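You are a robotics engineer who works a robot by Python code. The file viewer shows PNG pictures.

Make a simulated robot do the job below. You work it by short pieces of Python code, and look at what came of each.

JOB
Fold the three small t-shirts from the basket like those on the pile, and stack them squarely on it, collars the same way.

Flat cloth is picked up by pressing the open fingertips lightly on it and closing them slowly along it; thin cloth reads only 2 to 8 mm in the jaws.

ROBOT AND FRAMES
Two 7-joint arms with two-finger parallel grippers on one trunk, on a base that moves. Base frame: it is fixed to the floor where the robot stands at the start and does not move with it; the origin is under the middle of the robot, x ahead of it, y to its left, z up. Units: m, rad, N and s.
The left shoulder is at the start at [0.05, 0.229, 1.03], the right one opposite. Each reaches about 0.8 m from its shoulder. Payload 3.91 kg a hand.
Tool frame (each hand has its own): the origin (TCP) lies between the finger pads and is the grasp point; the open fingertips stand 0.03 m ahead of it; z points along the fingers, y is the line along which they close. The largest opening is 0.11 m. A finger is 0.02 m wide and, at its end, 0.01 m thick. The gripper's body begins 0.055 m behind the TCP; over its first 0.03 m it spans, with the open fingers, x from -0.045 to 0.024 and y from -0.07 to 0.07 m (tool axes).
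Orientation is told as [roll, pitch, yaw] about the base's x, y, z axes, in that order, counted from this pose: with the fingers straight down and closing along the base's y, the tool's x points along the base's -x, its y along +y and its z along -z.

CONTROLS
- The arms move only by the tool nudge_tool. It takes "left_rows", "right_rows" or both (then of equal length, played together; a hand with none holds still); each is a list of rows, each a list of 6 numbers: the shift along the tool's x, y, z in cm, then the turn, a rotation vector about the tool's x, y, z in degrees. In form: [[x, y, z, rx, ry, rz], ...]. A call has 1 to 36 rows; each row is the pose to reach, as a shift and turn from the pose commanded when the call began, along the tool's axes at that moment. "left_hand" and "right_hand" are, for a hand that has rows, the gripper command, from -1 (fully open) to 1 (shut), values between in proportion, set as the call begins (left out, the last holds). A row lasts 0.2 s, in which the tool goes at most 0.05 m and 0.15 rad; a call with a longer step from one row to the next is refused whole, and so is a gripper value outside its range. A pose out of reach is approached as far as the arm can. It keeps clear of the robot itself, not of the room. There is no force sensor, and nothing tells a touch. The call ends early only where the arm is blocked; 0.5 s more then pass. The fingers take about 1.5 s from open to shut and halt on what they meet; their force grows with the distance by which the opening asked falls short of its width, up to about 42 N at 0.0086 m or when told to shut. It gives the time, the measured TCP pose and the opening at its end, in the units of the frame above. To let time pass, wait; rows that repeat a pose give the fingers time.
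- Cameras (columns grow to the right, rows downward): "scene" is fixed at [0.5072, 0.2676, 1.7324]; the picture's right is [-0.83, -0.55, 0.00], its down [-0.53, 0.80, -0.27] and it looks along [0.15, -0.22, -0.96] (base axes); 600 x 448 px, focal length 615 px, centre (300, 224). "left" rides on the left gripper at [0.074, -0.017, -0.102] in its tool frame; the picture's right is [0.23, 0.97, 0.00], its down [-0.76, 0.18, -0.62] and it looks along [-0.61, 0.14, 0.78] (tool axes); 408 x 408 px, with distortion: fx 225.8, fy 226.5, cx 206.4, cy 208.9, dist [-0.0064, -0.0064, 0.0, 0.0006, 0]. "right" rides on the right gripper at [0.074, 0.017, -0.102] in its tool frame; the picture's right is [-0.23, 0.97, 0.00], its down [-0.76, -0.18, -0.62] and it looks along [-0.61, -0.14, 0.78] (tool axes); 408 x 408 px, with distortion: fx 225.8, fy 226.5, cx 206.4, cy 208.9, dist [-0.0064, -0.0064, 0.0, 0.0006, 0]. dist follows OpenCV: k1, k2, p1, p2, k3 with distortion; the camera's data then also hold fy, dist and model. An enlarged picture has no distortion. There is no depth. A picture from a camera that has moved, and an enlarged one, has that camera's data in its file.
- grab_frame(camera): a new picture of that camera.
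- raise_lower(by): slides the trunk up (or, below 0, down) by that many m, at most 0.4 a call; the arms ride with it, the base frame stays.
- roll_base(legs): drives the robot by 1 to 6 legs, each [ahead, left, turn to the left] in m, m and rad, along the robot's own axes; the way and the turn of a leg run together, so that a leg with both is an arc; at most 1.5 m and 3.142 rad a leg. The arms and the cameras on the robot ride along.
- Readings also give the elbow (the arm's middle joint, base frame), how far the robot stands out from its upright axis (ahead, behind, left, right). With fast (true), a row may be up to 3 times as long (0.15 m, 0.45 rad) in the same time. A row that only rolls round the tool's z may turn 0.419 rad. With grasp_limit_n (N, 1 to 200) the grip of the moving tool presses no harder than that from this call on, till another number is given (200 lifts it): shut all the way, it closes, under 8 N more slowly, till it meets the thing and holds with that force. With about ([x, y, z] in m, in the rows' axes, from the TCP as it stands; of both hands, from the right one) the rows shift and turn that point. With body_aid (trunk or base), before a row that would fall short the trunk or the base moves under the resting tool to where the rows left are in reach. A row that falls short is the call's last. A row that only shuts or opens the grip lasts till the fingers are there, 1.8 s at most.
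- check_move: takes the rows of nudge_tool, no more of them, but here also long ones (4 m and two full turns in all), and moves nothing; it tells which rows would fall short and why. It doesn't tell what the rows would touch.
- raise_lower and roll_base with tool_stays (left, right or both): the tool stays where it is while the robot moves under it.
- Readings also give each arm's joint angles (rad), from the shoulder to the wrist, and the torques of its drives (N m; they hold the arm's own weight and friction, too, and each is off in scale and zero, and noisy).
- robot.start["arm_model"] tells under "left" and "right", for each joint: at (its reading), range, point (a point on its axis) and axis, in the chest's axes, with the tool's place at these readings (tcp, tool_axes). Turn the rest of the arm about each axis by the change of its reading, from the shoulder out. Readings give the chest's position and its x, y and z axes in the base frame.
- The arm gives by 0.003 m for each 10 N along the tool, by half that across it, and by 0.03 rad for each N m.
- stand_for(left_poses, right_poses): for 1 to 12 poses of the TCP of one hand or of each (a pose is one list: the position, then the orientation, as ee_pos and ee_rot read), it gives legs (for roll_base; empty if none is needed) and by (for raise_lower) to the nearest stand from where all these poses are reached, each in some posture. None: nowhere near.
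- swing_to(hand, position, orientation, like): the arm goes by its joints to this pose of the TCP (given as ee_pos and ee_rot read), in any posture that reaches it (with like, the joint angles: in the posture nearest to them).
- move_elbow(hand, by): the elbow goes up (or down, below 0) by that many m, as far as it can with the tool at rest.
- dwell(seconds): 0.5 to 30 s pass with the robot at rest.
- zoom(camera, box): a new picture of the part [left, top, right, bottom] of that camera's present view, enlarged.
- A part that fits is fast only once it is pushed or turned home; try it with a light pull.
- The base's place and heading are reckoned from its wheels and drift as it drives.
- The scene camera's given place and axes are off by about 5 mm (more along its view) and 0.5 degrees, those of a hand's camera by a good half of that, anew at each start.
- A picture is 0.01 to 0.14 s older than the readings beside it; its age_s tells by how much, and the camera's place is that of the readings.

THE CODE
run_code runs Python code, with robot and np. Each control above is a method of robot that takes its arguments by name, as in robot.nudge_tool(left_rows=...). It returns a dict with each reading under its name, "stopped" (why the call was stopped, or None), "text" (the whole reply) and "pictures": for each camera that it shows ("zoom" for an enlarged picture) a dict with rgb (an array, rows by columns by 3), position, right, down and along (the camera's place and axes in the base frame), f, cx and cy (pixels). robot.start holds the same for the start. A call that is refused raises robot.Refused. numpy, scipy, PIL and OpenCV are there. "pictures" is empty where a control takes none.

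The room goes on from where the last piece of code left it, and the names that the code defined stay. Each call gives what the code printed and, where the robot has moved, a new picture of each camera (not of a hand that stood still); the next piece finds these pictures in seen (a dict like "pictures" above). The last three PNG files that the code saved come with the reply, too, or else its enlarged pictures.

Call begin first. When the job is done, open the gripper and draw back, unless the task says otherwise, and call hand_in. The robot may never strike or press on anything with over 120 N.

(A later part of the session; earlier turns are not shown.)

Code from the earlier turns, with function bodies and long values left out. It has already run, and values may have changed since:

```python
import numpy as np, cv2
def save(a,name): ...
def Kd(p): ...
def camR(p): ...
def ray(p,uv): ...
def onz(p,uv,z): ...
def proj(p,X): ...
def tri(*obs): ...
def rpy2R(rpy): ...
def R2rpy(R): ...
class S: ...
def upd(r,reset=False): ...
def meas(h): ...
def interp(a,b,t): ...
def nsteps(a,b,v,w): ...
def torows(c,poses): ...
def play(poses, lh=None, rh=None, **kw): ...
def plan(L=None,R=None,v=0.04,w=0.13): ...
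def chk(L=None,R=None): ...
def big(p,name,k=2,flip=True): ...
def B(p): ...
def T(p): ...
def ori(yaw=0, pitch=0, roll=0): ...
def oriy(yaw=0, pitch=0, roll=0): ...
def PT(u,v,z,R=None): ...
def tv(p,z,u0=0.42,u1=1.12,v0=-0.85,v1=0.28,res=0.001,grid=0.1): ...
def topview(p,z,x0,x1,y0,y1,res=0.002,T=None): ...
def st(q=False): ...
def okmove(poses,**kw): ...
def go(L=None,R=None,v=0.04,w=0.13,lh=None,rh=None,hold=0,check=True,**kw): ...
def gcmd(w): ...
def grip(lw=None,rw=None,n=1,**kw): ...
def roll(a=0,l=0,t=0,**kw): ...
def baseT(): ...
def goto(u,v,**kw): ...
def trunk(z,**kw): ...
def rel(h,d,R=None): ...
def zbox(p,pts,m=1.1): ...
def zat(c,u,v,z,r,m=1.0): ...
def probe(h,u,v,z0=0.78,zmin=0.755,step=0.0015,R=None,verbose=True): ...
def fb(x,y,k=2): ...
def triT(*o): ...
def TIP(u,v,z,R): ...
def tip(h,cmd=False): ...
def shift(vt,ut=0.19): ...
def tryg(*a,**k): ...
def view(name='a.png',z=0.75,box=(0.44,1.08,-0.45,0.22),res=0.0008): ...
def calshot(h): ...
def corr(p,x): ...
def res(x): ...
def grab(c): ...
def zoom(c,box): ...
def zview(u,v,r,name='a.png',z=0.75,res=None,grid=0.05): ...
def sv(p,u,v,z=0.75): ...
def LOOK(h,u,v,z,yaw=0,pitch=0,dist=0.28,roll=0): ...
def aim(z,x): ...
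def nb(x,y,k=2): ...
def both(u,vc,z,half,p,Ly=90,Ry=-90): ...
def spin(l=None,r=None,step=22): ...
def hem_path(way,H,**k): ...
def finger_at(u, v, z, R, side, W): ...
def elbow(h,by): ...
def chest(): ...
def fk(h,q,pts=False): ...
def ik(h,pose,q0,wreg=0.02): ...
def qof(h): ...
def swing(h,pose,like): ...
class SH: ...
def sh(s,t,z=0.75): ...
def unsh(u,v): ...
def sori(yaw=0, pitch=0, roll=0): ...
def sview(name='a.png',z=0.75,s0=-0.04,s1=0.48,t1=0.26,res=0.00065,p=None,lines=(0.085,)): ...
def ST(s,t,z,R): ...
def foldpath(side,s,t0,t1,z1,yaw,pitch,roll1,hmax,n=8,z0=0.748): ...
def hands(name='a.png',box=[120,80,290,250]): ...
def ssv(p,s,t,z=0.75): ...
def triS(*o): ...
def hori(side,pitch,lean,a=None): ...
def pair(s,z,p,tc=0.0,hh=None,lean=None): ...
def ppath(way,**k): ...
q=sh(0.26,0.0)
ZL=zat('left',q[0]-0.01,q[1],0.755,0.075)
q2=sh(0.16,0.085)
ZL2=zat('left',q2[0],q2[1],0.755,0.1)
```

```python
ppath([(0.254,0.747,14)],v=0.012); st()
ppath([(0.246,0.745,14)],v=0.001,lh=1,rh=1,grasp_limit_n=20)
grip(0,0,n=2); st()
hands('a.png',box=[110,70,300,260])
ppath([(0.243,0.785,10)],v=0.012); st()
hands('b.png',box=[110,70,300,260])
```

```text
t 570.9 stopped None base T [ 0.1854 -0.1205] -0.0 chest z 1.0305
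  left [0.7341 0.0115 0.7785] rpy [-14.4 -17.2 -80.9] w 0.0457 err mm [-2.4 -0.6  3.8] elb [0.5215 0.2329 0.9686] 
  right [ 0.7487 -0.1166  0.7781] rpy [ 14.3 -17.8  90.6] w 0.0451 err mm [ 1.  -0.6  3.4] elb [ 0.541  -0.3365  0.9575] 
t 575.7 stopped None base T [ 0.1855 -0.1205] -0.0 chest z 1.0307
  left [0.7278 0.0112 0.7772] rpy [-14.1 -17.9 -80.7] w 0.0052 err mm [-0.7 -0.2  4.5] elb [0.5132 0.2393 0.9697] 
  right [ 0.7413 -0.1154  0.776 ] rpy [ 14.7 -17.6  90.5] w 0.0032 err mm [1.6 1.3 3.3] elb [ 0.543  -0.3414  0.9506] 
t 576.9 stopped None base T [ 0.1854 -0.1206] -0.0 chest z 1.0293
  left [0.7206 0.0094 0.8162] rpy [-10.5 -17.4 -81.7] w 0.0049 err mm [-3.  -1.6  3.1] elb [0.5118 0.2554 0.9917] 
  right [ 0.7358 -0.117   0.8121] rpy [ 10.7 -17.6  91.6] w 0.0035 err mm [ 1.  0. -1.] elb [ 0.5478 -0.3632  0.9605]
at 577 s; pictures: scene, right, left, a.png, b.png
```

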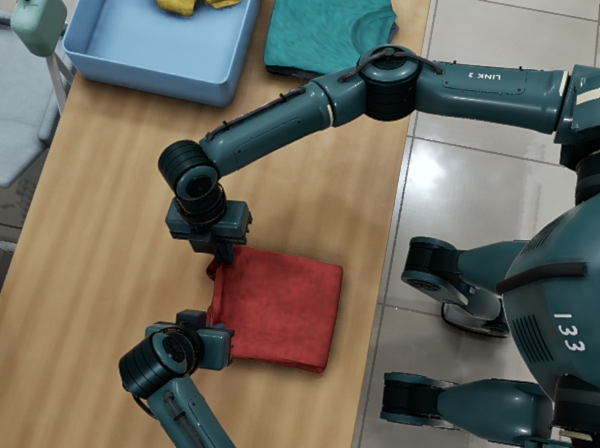

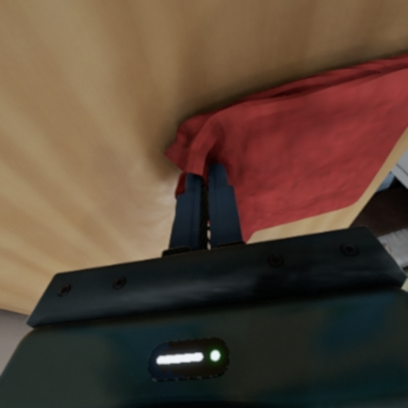

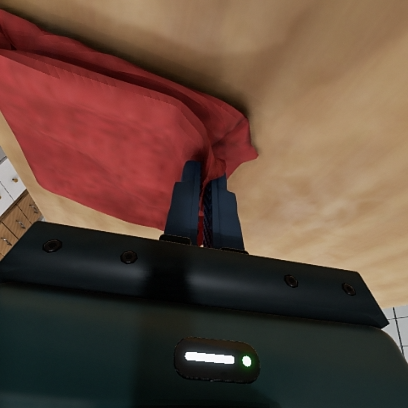

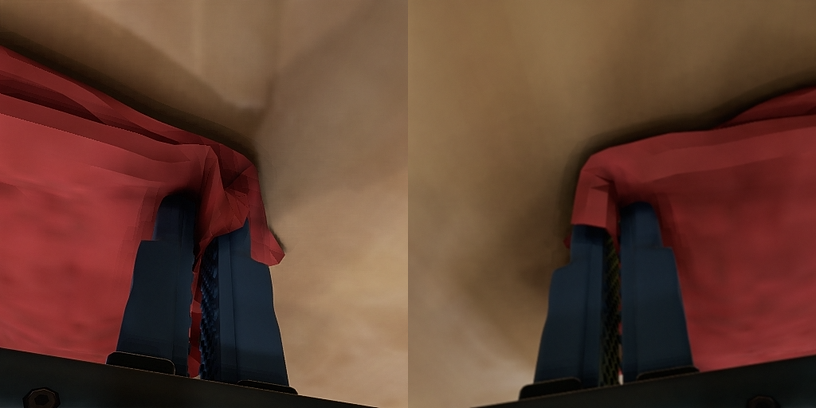

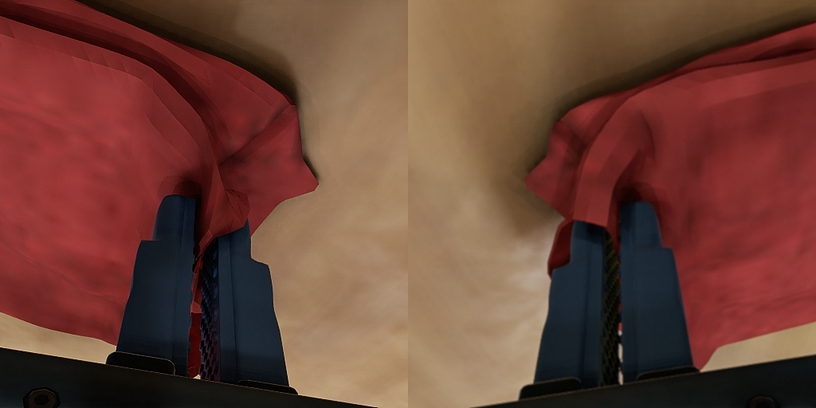

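```python
ppath([(0.215,0.83,12),(0.17,0.87,10),(0.19,0.835,15),(0.212,0.795,20),(0.219,0.775,20)],v=0.02)
ZS=sview(s0=0.0,s1=0.32,t1=0.15,res=0.0004)
hands('b.png',box=[60,20,350,310])
```

```text
at 581 s; pictures: scene, right, left, a.png, b.png
```

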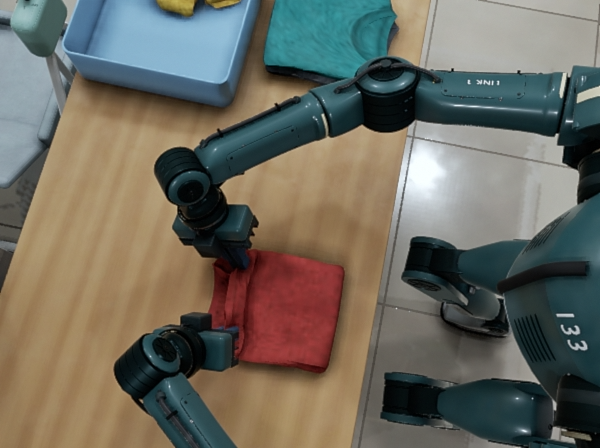

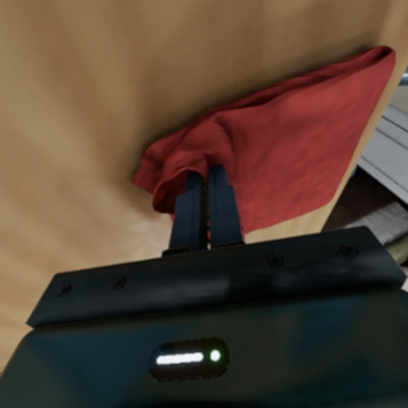

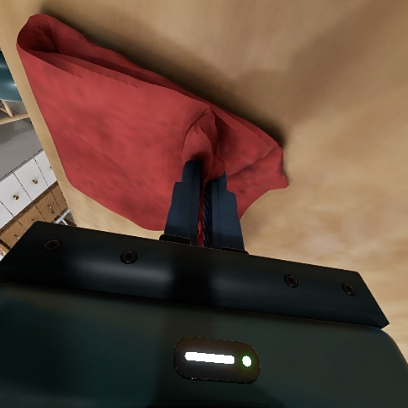

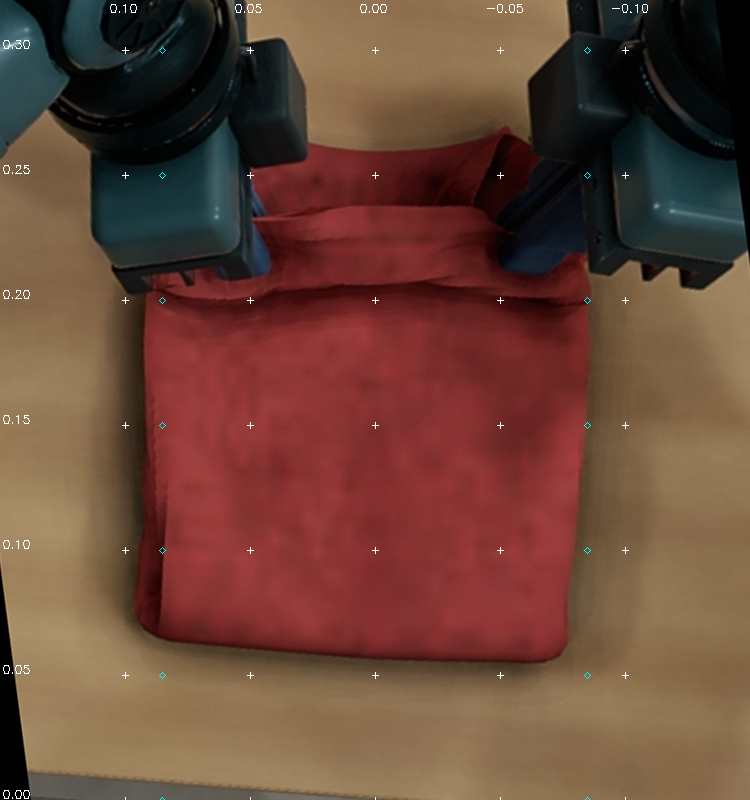

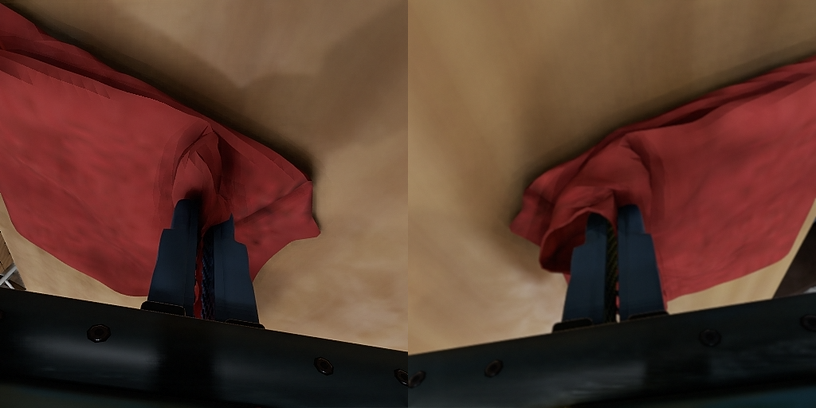

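```python
ppath([(0.215,0.82,15),(0.17,0.885,10),(0.11,0.925,3)],v=0.025)
keep=dict(S.cmd); trunk(1.08,tool_stays='both'); S.cmd=keep
ppath([(0.05,0.93,0),(0.02,0.91,0),(0.01,0.895,0),(0.05,0.895,3),(0.11,0.88,8),(0.17,0.84,15),(0.205,0.80,20),(0.218,0.777,20)],v=0.025); st()
ZS=sview(s0=0.0,s1=0.32,t1=0.15,res=0.0004)
hands('b.png',box=[60,20,350,310])
```

```text
t 589.3 stopped None base T [ 0.1855 -0.1205] -0.0 chest z 1.079
  left [0.7027 0.0069 0.8051] rpy [-20.3 -16.7 -78.9] w 0.0049 err mm [-0.7 -2.4  1.3] elb [0.5124 0.2398 1.0044] 
  right [ 0.7141 -0.1196  0.8023] rpy [ 20.8 -16.8  88.7] w 0.0032 err mm [-0.6 -0.8 -1.5] elb [ 0.5343 -0.3469  0.9805]
at 589 s; pictures: scene, left, a.png, b.png
```

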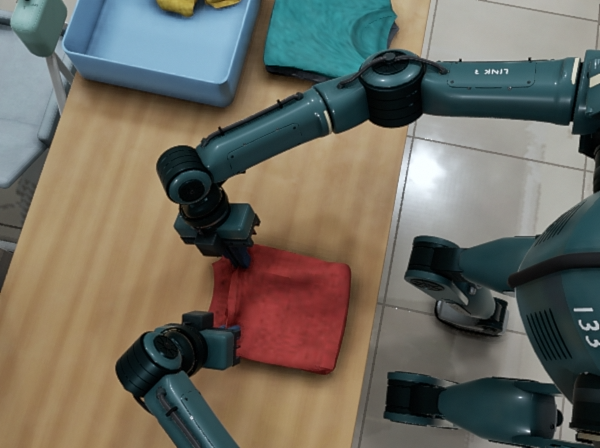

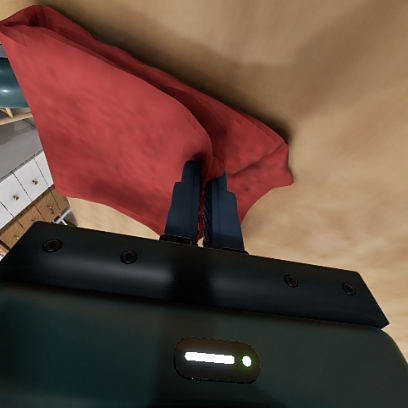

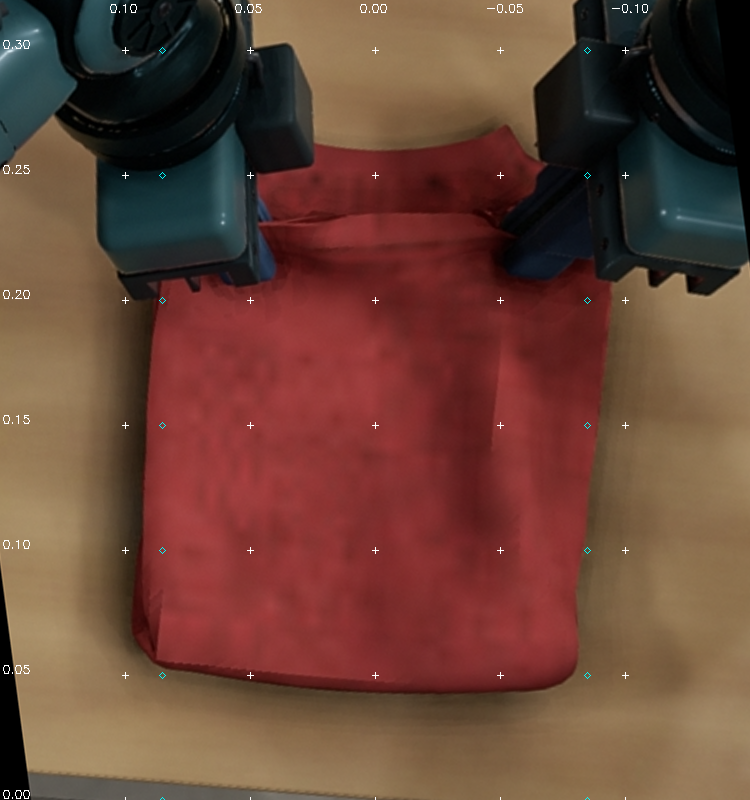

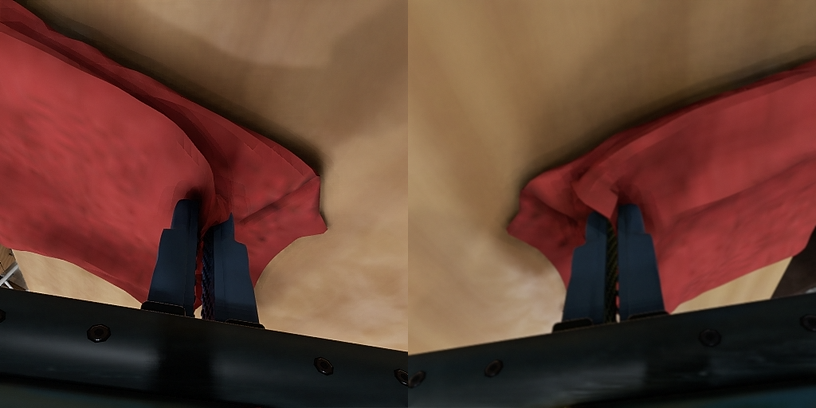

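```python
import inspect
ZL,ZR=hands('a.png',[60,30,350,320]); p=sview('b.png',s0=-0.04,s1=0.36,t1=0.2,res=0.0005)
print(unsh(tip('left')) if False else '', st(1) if False else '')
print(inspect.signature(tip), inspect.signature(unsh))
```

```text
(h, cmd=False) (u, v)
at 589 s; pictures: a.png, b.png
```

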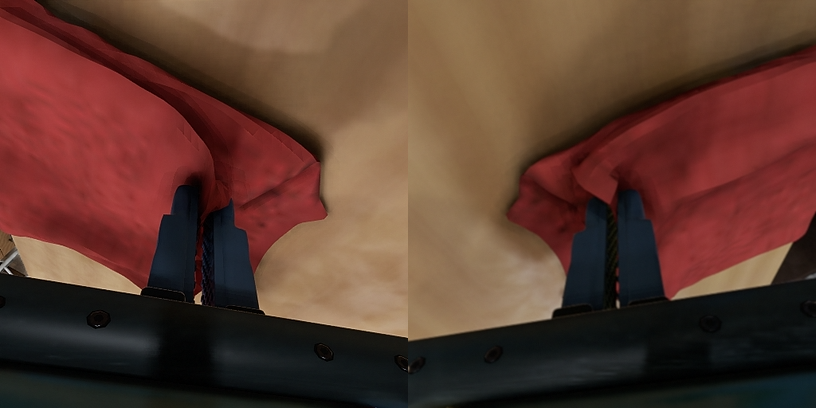

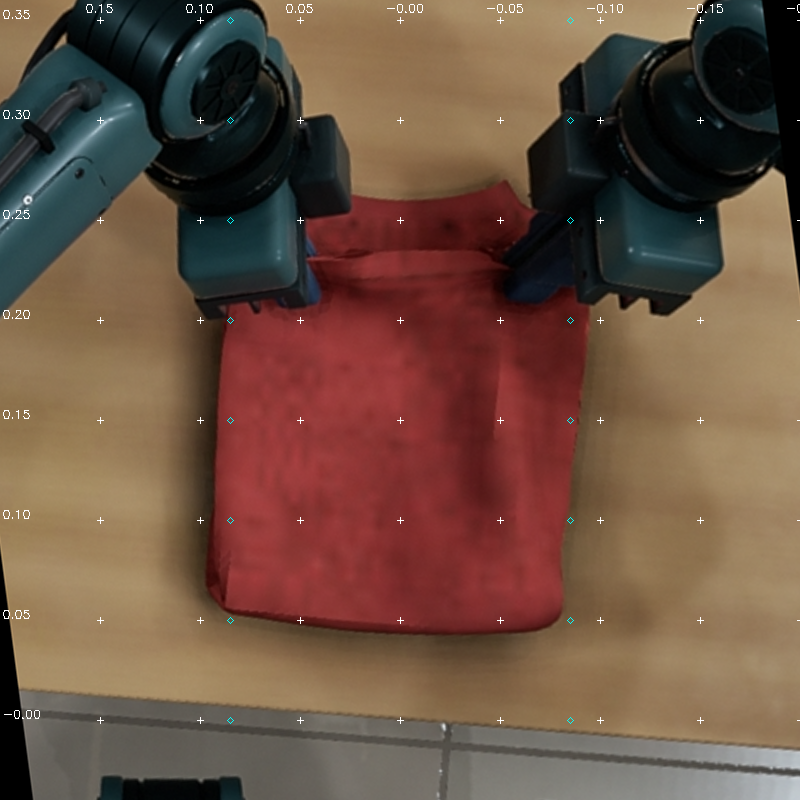

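```python
grip(0.022,0.022,n=3,grasp_limit_n=200)
s=0.218
ppath([(s+0.020,0.777,15),(s+0.050,0.778,5),(s+0.06,0.83,0)],v=0.012)
ZL,ZR=hands('a.png',[60,30,350,320]); p=sview('b.png',s0=-0.04,s1=0.36,t1=0.2,res=0.0005)
```

```text
at 593 s; pictures: scene, right, left, a.png, b.png
```

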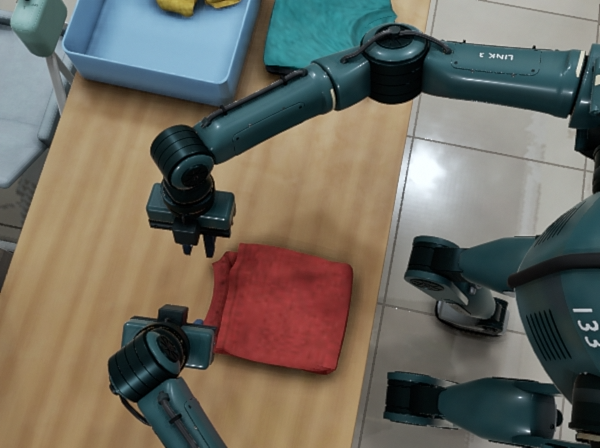

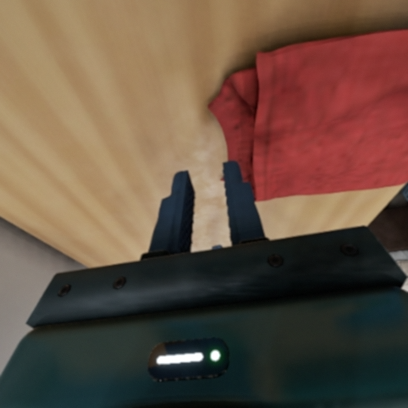

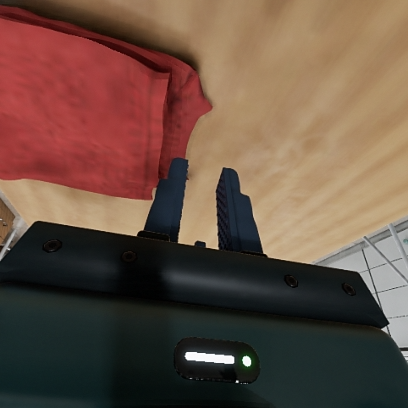

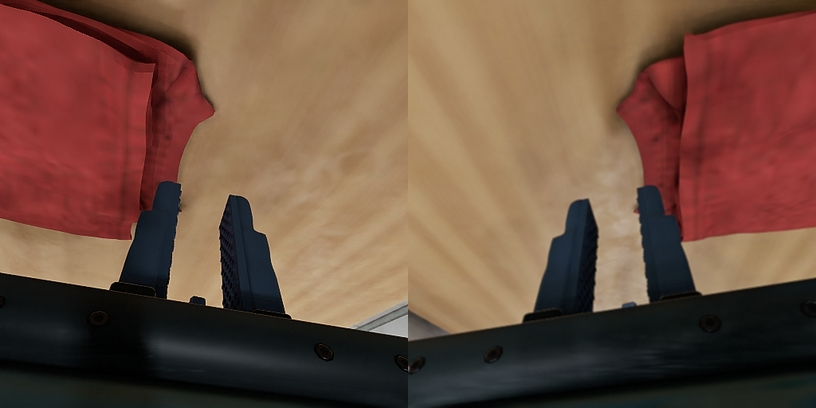

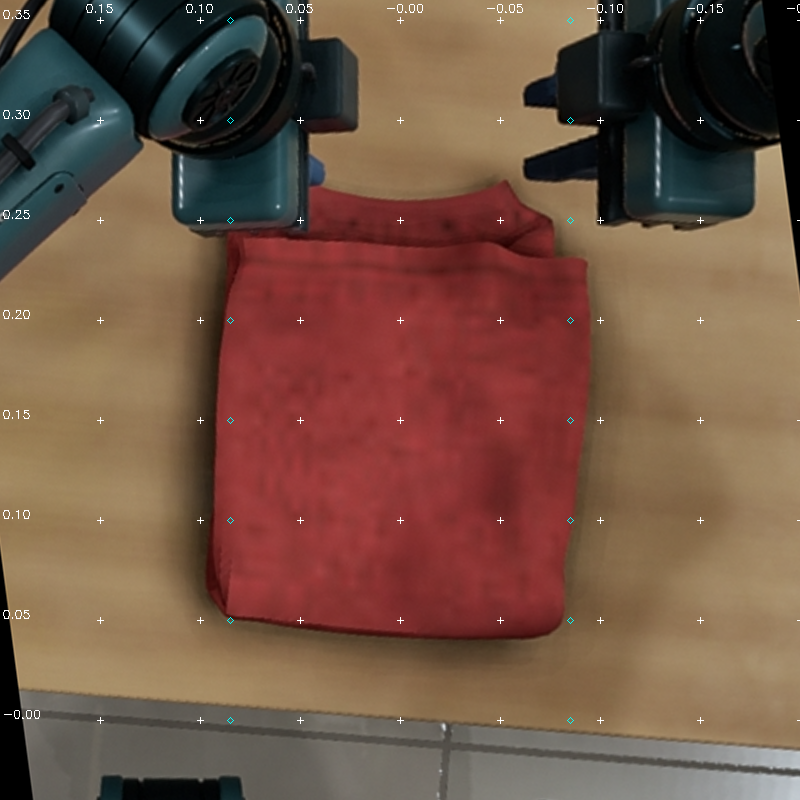

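```python
ppath([(0.25,0.87,0,0.0,0.13,18)],v=0.03)
p=sview('b.png',s0=0.0,s1=0.32,t1=0.16,res=0.0004)
ZL,ZR=hands('a.png',[110,90,290,270])
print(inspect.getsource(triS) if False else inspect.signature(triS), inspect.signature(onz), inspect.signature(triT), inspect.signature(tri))
```

```text
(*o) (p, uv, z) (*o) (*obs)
at 594 s; pictures: scene, right, left, b.png, a.png
```

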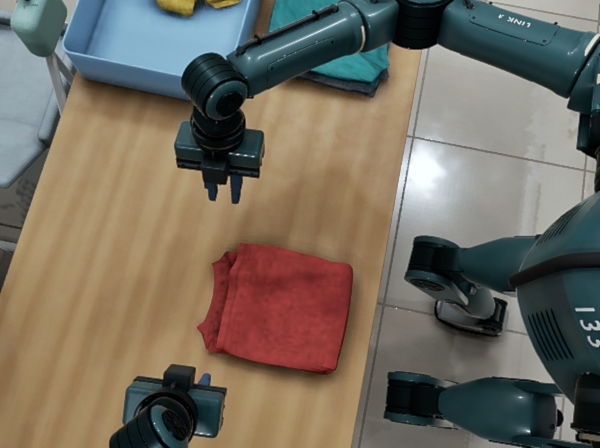

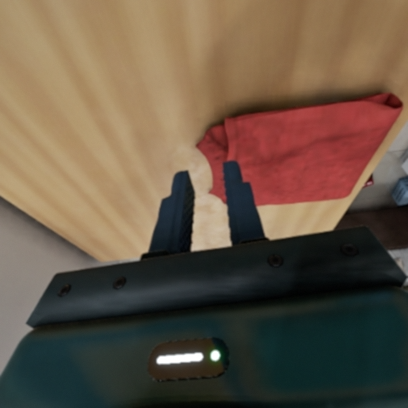

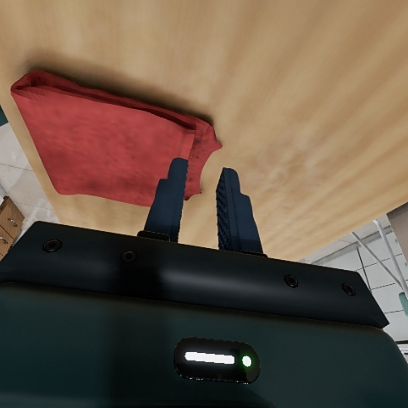

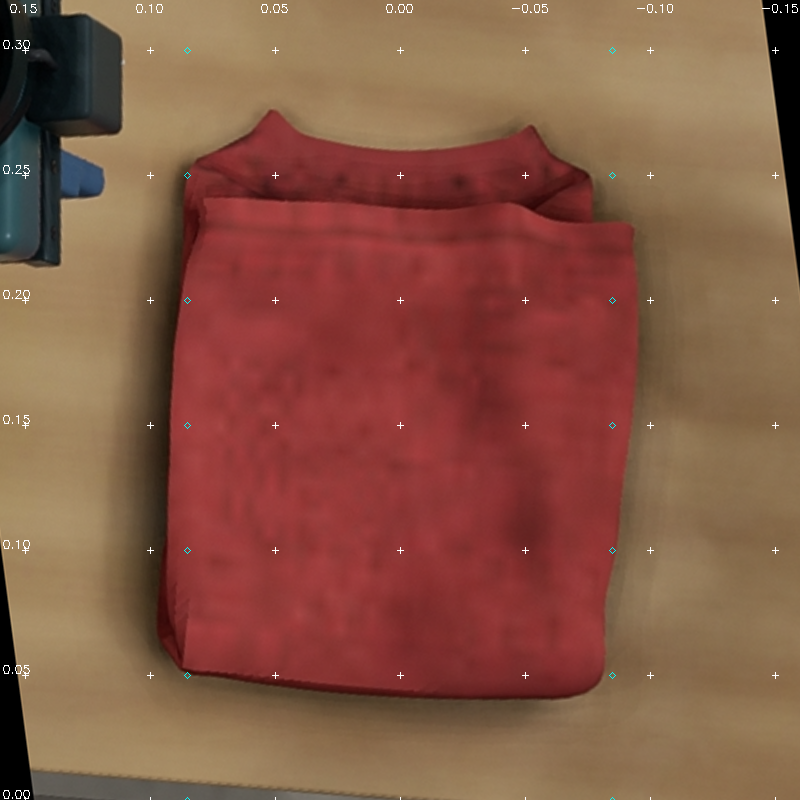

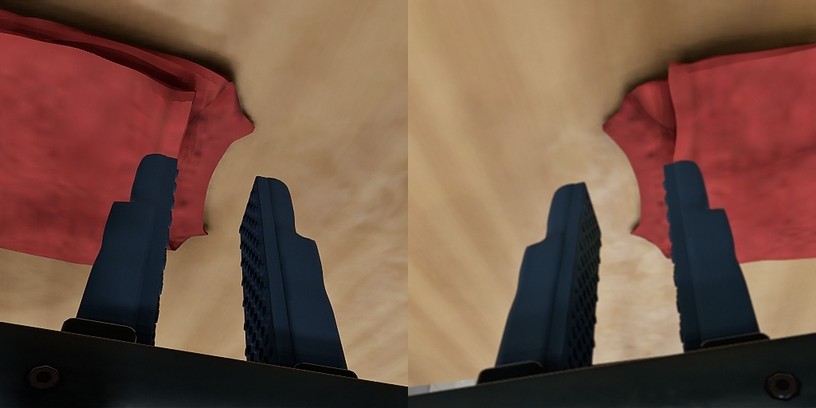

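```python
print(ZL['rgb'].shape)
print('L tip', triS((ZL,(254,128)),(ZR,(630-408,232))))
print('R tip', triS((ZL,(208,234)),(ZR,(603-408,127))))
for nm,Z,px in [('L tip',ZL,(254,128)),('R tip',ZR,(195,127))]:
    for z in (0.742,0.748):
        P=onz(Z,px,z); 
        print(nm,z,unsh(*T(P)[:2]) if True else P)
```

```text
(408, 408, 3)
L tip (array([0.2776, 0.0499, 0.7429]), [0.0008, 0.0008])
R tip (array([ 0.2713, -0.0514,  0.7455]), [0.0005, 0.0005])
L tip 0.742 [0.277  0.0493]
L tip 0.748 [0.2758 0.0543]
R tip 0.742 [ 0.2724 -0.0484]
R tip 0.748 [ 0.2714 -0.0534]
at 594 s; pictures: none, as the robot has not moved
```

```python
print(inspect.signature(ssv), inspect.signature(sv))
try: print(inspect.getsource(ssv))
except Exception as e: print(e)
def sob(p,s,t,z=0.75):
    return (p,proj(p,B(sh(s,t,z))))
for nm,s_,t_,Z,px in [('Lhem',0.2408,0.0776,ZL,(195,91)),('Rhem',0.32-224*0.0004,0.16-632*0.0004,ZR,(260,63)),('Rsh',0.32-175*0.0004,0.16-592*0.0004,ZR,(220,92)),('Lsh',0.32-163*0.0004,0.16-195*0.0004,ZL,(232,81))]:
    print(nm,triS(sob(p,s_,t_),(Z,px)))
```

```text
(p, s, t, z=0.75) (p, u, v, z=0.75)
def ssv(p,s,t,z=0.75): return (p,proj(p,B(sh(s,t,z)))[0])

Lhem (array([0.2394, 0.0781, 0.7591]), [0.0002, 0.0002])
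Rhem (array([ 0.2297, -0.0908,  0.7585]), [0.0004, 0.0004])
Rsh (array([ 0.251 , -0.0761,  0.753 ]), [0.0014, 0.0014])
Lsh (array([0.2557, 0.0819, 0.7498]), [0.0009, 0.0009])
at 594 s; pictures: none, as the robot has not moved
```

```python
HH=0.042
ppath([(0.226,0.82,8)],v=0.035)
grip(0.036,0.036,n=2,grasp_limit_n=200)
ppath([(0.226,0.775,8)],v=0.03); ppath([(0.226,0.7575,8)],v=0.01,hold=1)
ZL,ZR=hands('a.png',[110,90,290,270])
grip(0,0,n=4,grasp_limit_n=20)
ppath([(0.224,0.785,8)],v=0.01,hold=1)
ZL,ZR=hands('b.png',[60,30,350,320])
```

```text
at 602 s; pictures: scene, right, left, a.png, b.png
```

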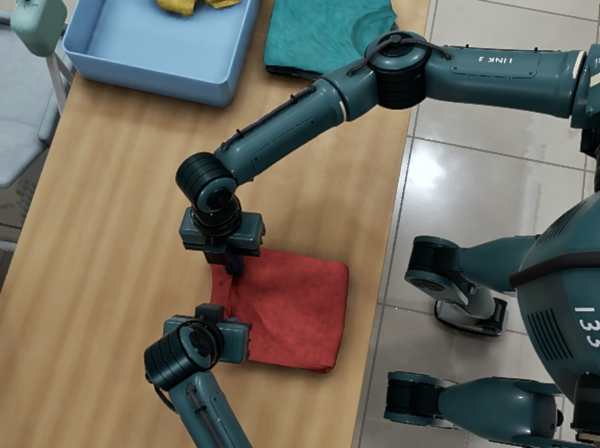

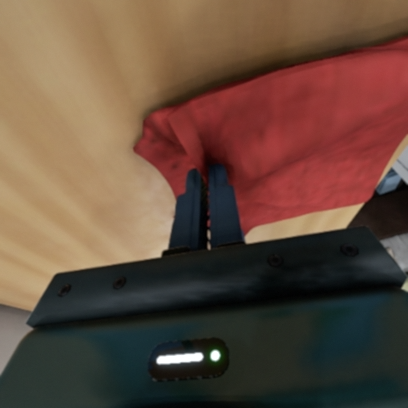

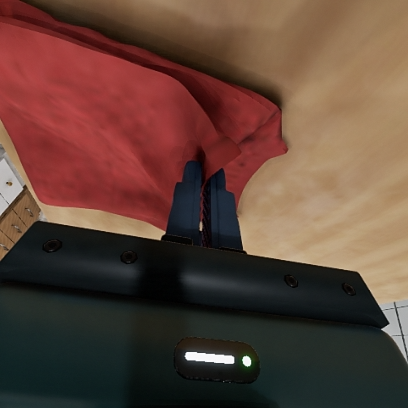

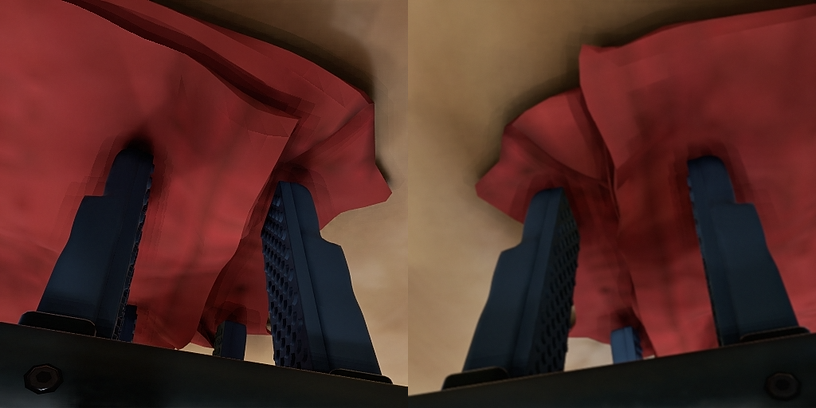

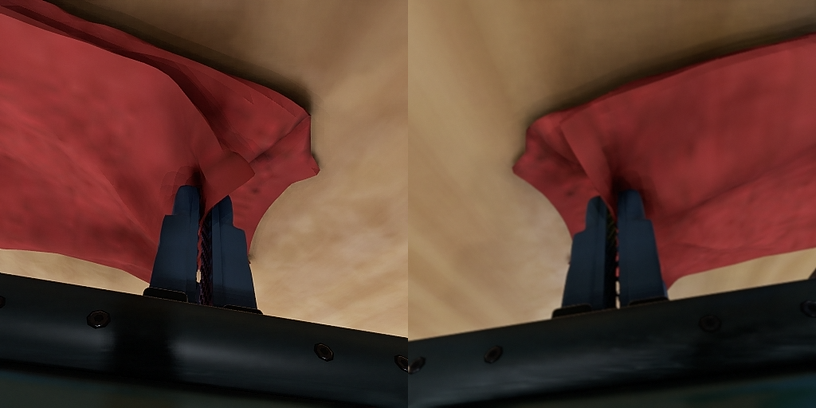

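```python
ppath([(0.236,0.785,12),(0.238,0.772,18)],v=0.008,hold=1)
p=sview('b.png',s0=0.0,s1=0.32,t1=0.16,res=0.0004)
ZL,ZR=hands('a.png',[60,30,350,320])
```

```text
at 604 s; pictures: scene, right, left, b.png, a.png
```

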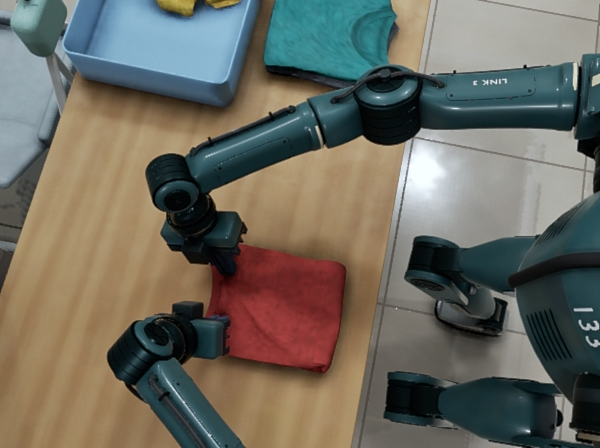

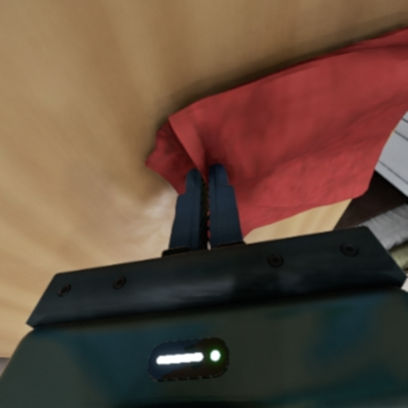

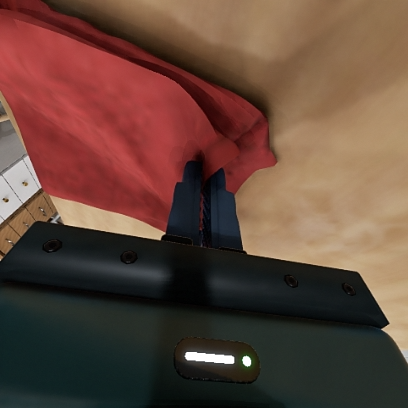

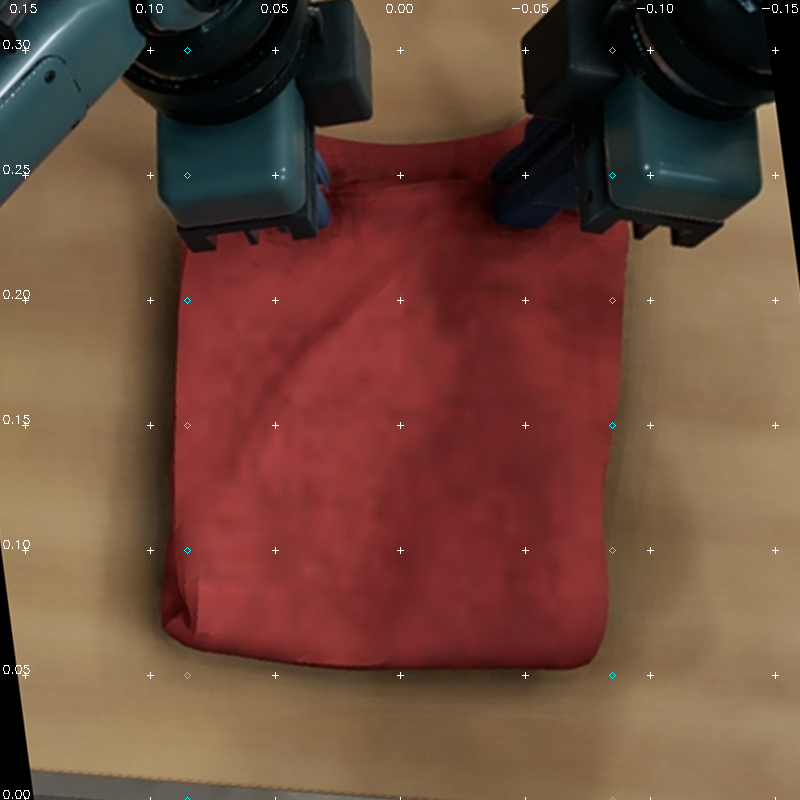

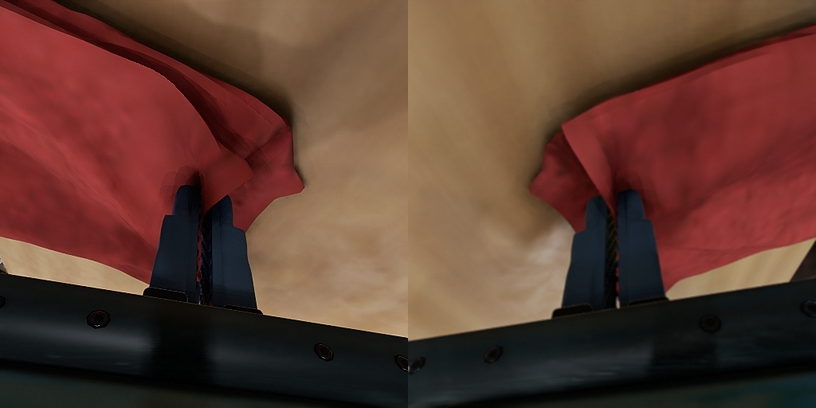

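```python
ppath([(0.243,0.773,18)],v=0.006)
grip(0.016,0.016,n=3,grasp_limit_n=200)
s=0.243
ppath([(s+0.016,0.772,15),(s+0.045,0.776,5),(s+0.055,0.83,0)],v=0.012)
ppath([(0.25,0.87,0,0.0,0.13,18)],v=0.04)
p=sview('b.png',s0=0.0,s1=0.32,t1=0.16,res=0.0004)
ZL,ZR=hands('a.png',[20,40,388,260]) if False else hands('a.png',[110,90,290,270])
```

```text
at 609 s; pictures: scene, right, left, b.png, a.png
```

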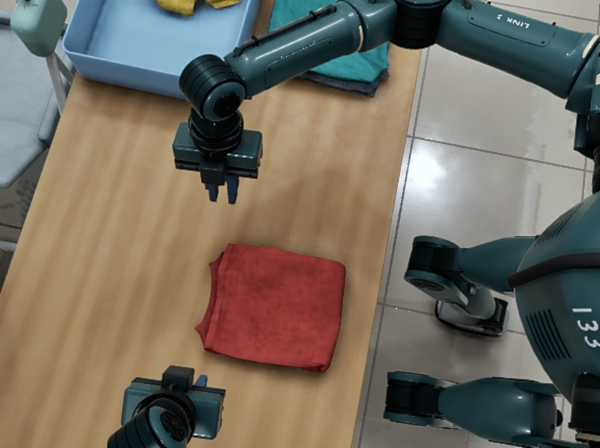

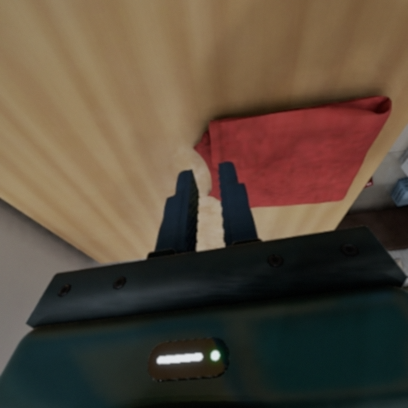

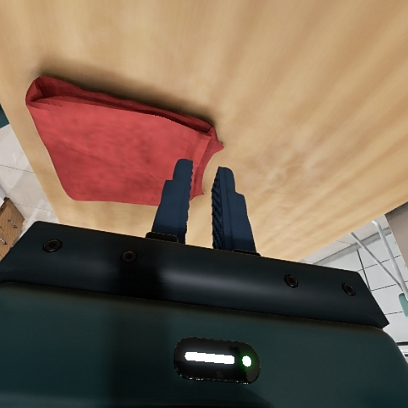

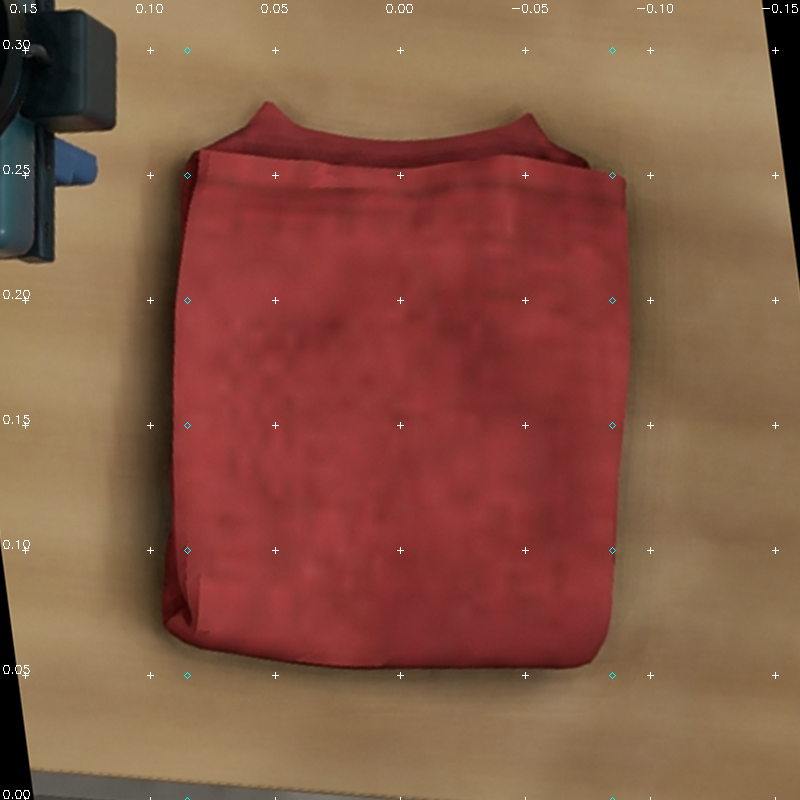

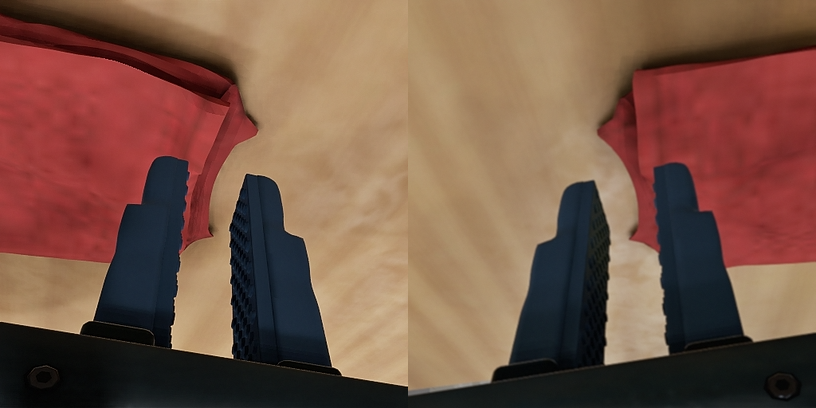

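```python
def pairT(u,v,z,p,a=0.0,hh=0.05,lean=18):
    c,n=np.cos(a),np.sin(a)
    return TIP(u-n*hh,v+c*hh,z,hori(1,p,lean,a)),TIP(u+n*hh,v-c*hh,z,hori(-1,p,lean,a))
def tpath(way,**k):
    LR=[pairT(*w) for w in way]; return go([a for a,b in LR],[b for a,b in LR],**k)
c0=sh(0.165,0.001); a0=SH.a-np.radians(1.5)
print(c0,np.degrees(a0),SH.O)
grip(0.10,0.10,n=1,grasp_limit_n=200)
tpath([(c0[0],c0[1],0.80,0,a0,0.052)],v=0.04,hold=2)
tpath([(c0[0],c0[1],0.754,0,a0,0.052)],v=0.012,hold=1)
ZL,ZR=hands('a.png',[20,20,388,388])
uc=0.460+0.110
tpath([(uc,-0.085,0.754,0,0.0,0.052)],v=0.012,hold=1)
tpath([(uc,-0.085,0.80,0,0.0,0.052),(uc+0.02,-0.085,0.88,0,0.0,0.17)],v=0.03)
p=zview(0.58,-0.085,0.17,'b.png')
```

```text
[ 0.6464 -0.0593  0.75  ] 3.5000000000000004 [ 0.4821 -0.0746]
at 617 s; pictures: scene, right, left, a.png, b.png
```

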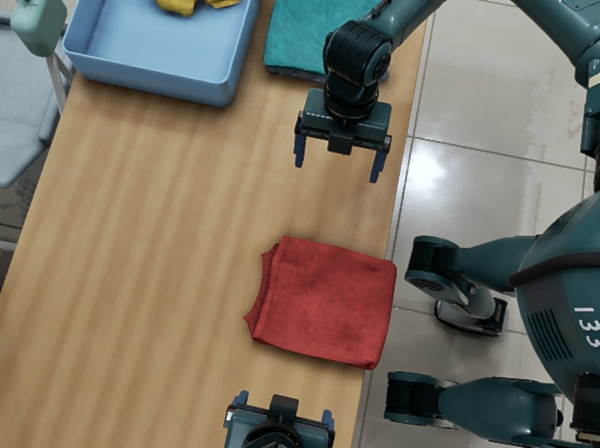

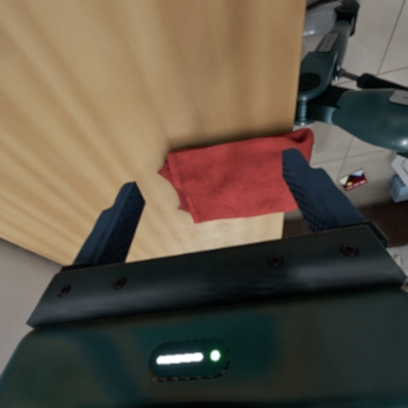

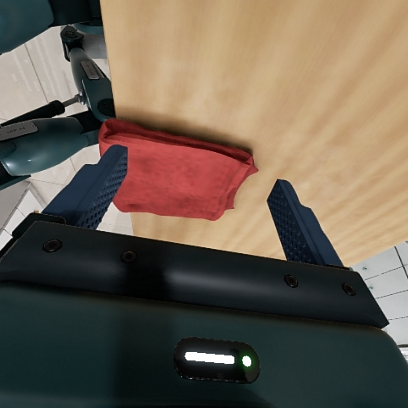

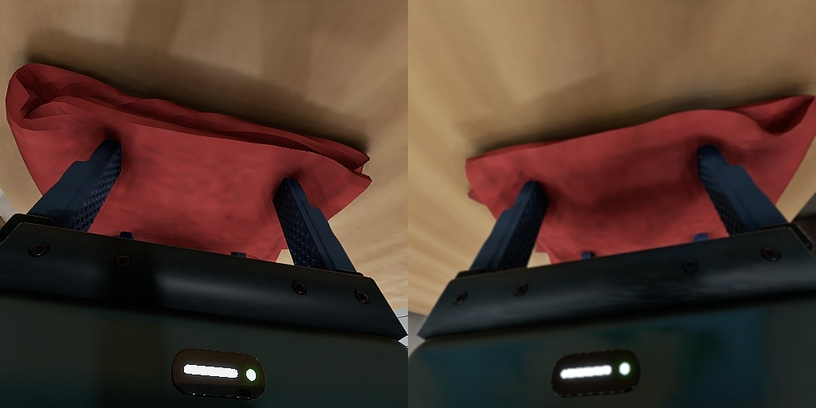

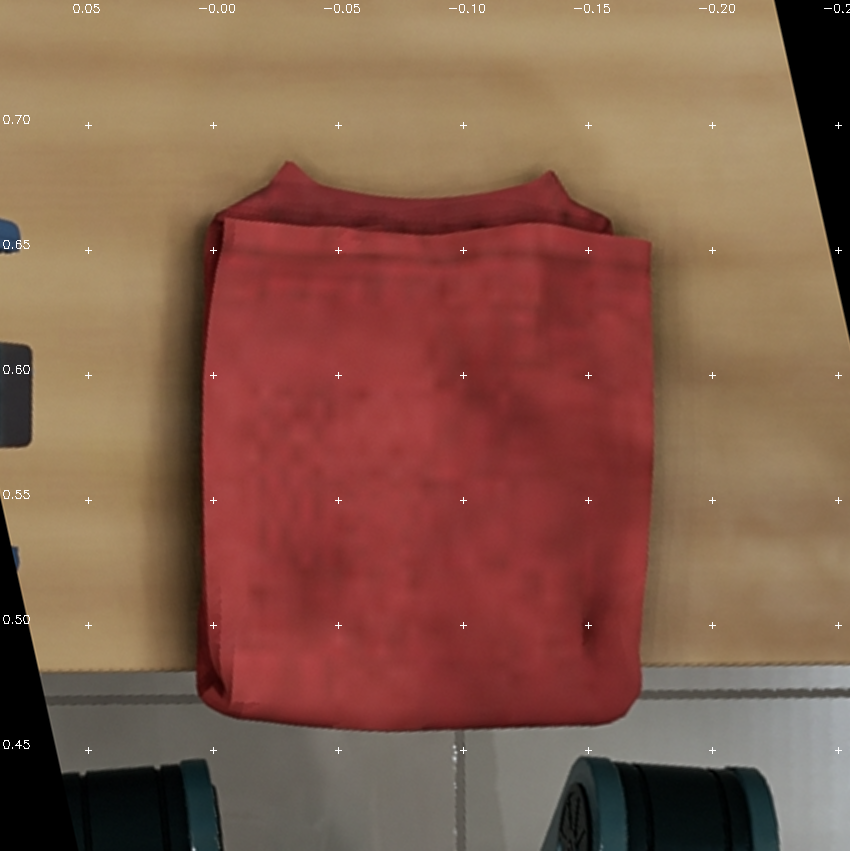

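```python
VCc=-0.082
def edge_pose(U,w,p=-40,vc=None,hh=0.05,back=0.0,lean=18):
    vc=VCc if vc is None else vc
    a=np.radians(-p); d=np.array([np.cos(a),np.sin(a)]); f=np.array([np.sin(a),-np.cos(a)])
    c=np.array(U)-w/2*d-back*f
    return (c[0],vc,c[1],p,0.0,hh,lean)
trunk(1.22)
grip(0.07,0.07,n=1,grasp_limit_n=200)
U=(0.488,0.759)
tpath([edge_pose(U,0.07,back=0.10)],v=0.04)
tpath([edge_pose(U,0.07,back=0.025)],v=0.03); tpath([edge_pose(U,0.07)],v=0.01,hold=1)
ZL,ZR=hands('a.png',[40,40,368,368])
for h in('left','right'): print(T(tip(h)),np.round(qof(h),2))
```

```text
Traceback (most recent call last):
  File "code135", line 10, in <module>
    tpath([edge_pose(U,0.07,back=0.10)],v=0.04)
    ~~~~~^^^^^^^^^^^^^^^^^^^^^^^^^^^^^^^^^^^^^^
  File "code134", line 5, in tpath
    LR=[pairT(*w) for w in way]; return go([a for a,b in LR],[b for a,b in LR],**k)
                                        ~~^^^^^^^^^^^^^^^^^^^^^^^^^^^^^^^^^^^^^^^^^
RuntimeError: not moved: left hand would fall short: row 4, 5, 6, 7, 8, 9 (row 4: joint 4 at its end (1 is at the shoulder); short by 0.008 m and 0.017 rad; no clear posture reaches the last pose from here; it does with the base -0.071 m ahead and 0.071 to the left; it does with the tool turned by [-0.087, 0.506, -0.122] rad about the base axes; with body_aid the robot looks for a place from which the rows are in reach)
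right hand would fall short: row 5, 6, 7, 8, 9 (row 5: joint 4 at its end (1 is at the shoulder); short by 0.013 m and 0.035 rad; no clear posture reaches the last pose from here; it does with the base -0.071 m ahead and 0.071 to the left; it does with the tool turned by [-0.279, 0.419, 0.122] rad about the base axes; with body_aid the robot looks for a place from which the rows are in reach)
at 621 s; pictures: scene, right, left
```

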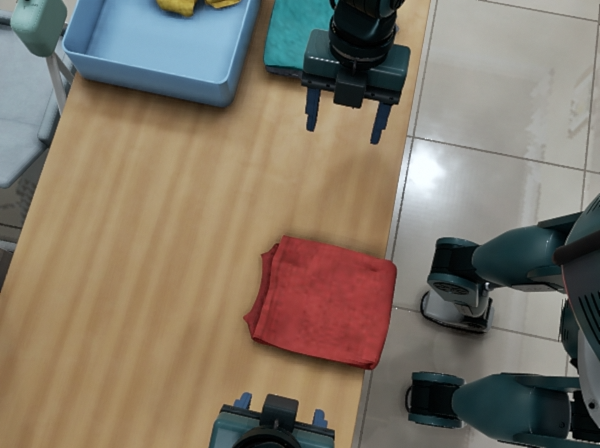

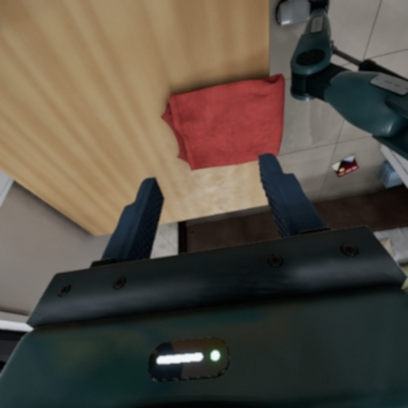

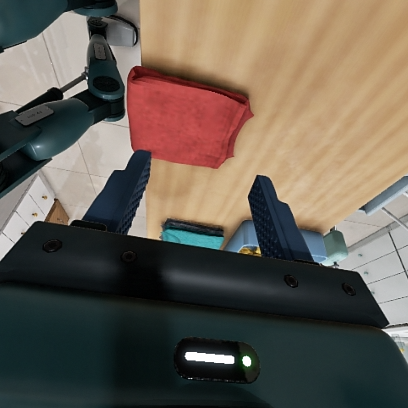

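```python
e=edge_pose(U,0.07)
print(e)
tpath([(e[0]+0.01,VCc,0.84,-15,0,0.05,18),(e[0],VCc,e[2]+0.03,-40,0,0.05,18)],v=0.04)
tpath([e],v=0.01,hold=1)
ZL,ZR=hands('a.png',[40,40,368,368])
for h in('left','right'): print(tip(h),np.round(qof(h),2))
```

```text
(np.float64(0.46118844449083574), -0.082, np.float64(0.7365024336609711), -40, 0.0, 0.05, 18)
Traceback (most recent call last):
  File "code136", line 3, in <module>
    tpath([(e[0]+0.01,VCc,0.84,-15,0,0.05,18),(e[0],VCc,e[2]+0.03,-40,0,0.05,18)],v=0.04)
    ~~~~~^^^^^^^^^^^^^^^^^^^^^^^^^^^^^^^^^^^^^^^^^^^^^^^^^^^^^^^^^^^^^^^^^^^^^^^^^^^^^^^^
  File "code134", line 5, in tpath
    LR=[pairT(*w) for w in way]; return go([a for a,b in LR],[b for a,b in LR],**k)
                                        ~~^^^^^^^^^^^^^^^^^^^^^^^^^^^^^^^^^^^^^^^^^
RuntimeError: not moved: left hand would fall short: row 11 (row 11: the arm would meet the robot's body; short by 0.004 m and 0.017 rad; no clear posture reaches the last pose from here; it does with the base -0.071 m ahead and 0.071 to the left; it does with the tool turned by [-0.052, 0.244, -0.07] rad about the base axes; with body_aid the robot looks for a place from which the rows are in reach)
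right hand would fall short: row 11 (row 11: the arm would meet the robot's body; short by 0.005 m and 0.035 rad; no clear posture reaches the last pose from here; it does with the base 0.0 m ahead and 0.1 to the left; it does with the tool turned by [-0.227, 0.105, -0.07] rad about the base axes; with body_aid the robot looks for a place from which the rows are in reach)
at 621 s; pictures: scene
```

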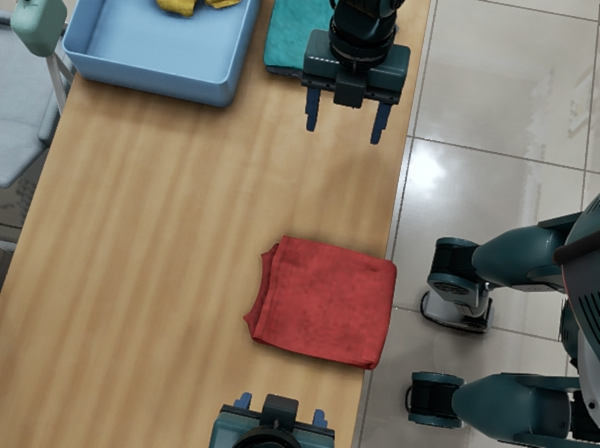

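```python
print(baseT())
goto(0.115,-0.10)
print(baseT())
e=edge_pose(U,0.07,-45)
tpath([(e[0]+0.0,VCc,0.84,-25,0,0.05,18),(e[0],VCc,e[2]+0.035,-45,0,0.05,18)],v=0.04,hold=1)
ZL,ZR=hands('a.png',[40,40,368,368])
for h in('left','right'): print(tip(h),np.round(qof(h),2))
p=zview(0.52,-0.085,0.17,'b.png')
```

```text
(np.float64(0.18548184550005262), np.float64(-0.12052242525727162), np.float64(-0.000736447682769481))
(np.float64(0.11911433657349256), np.float64(-0.09960057641729154), np.float64(0.006263552317230525))
[ 0.4641 -0.0335  0.768 ] [ 0.63  0.72 -1.76  2.06 -0.35 -1.07  0.23]
[ 0.4624 -0.1313  0.77  ] [ 0.55  0.62 -1.68  2.03 -0.34 -1.14  0.14]
at 625 s; pictures: scene, right, left, a.png, b.png
```

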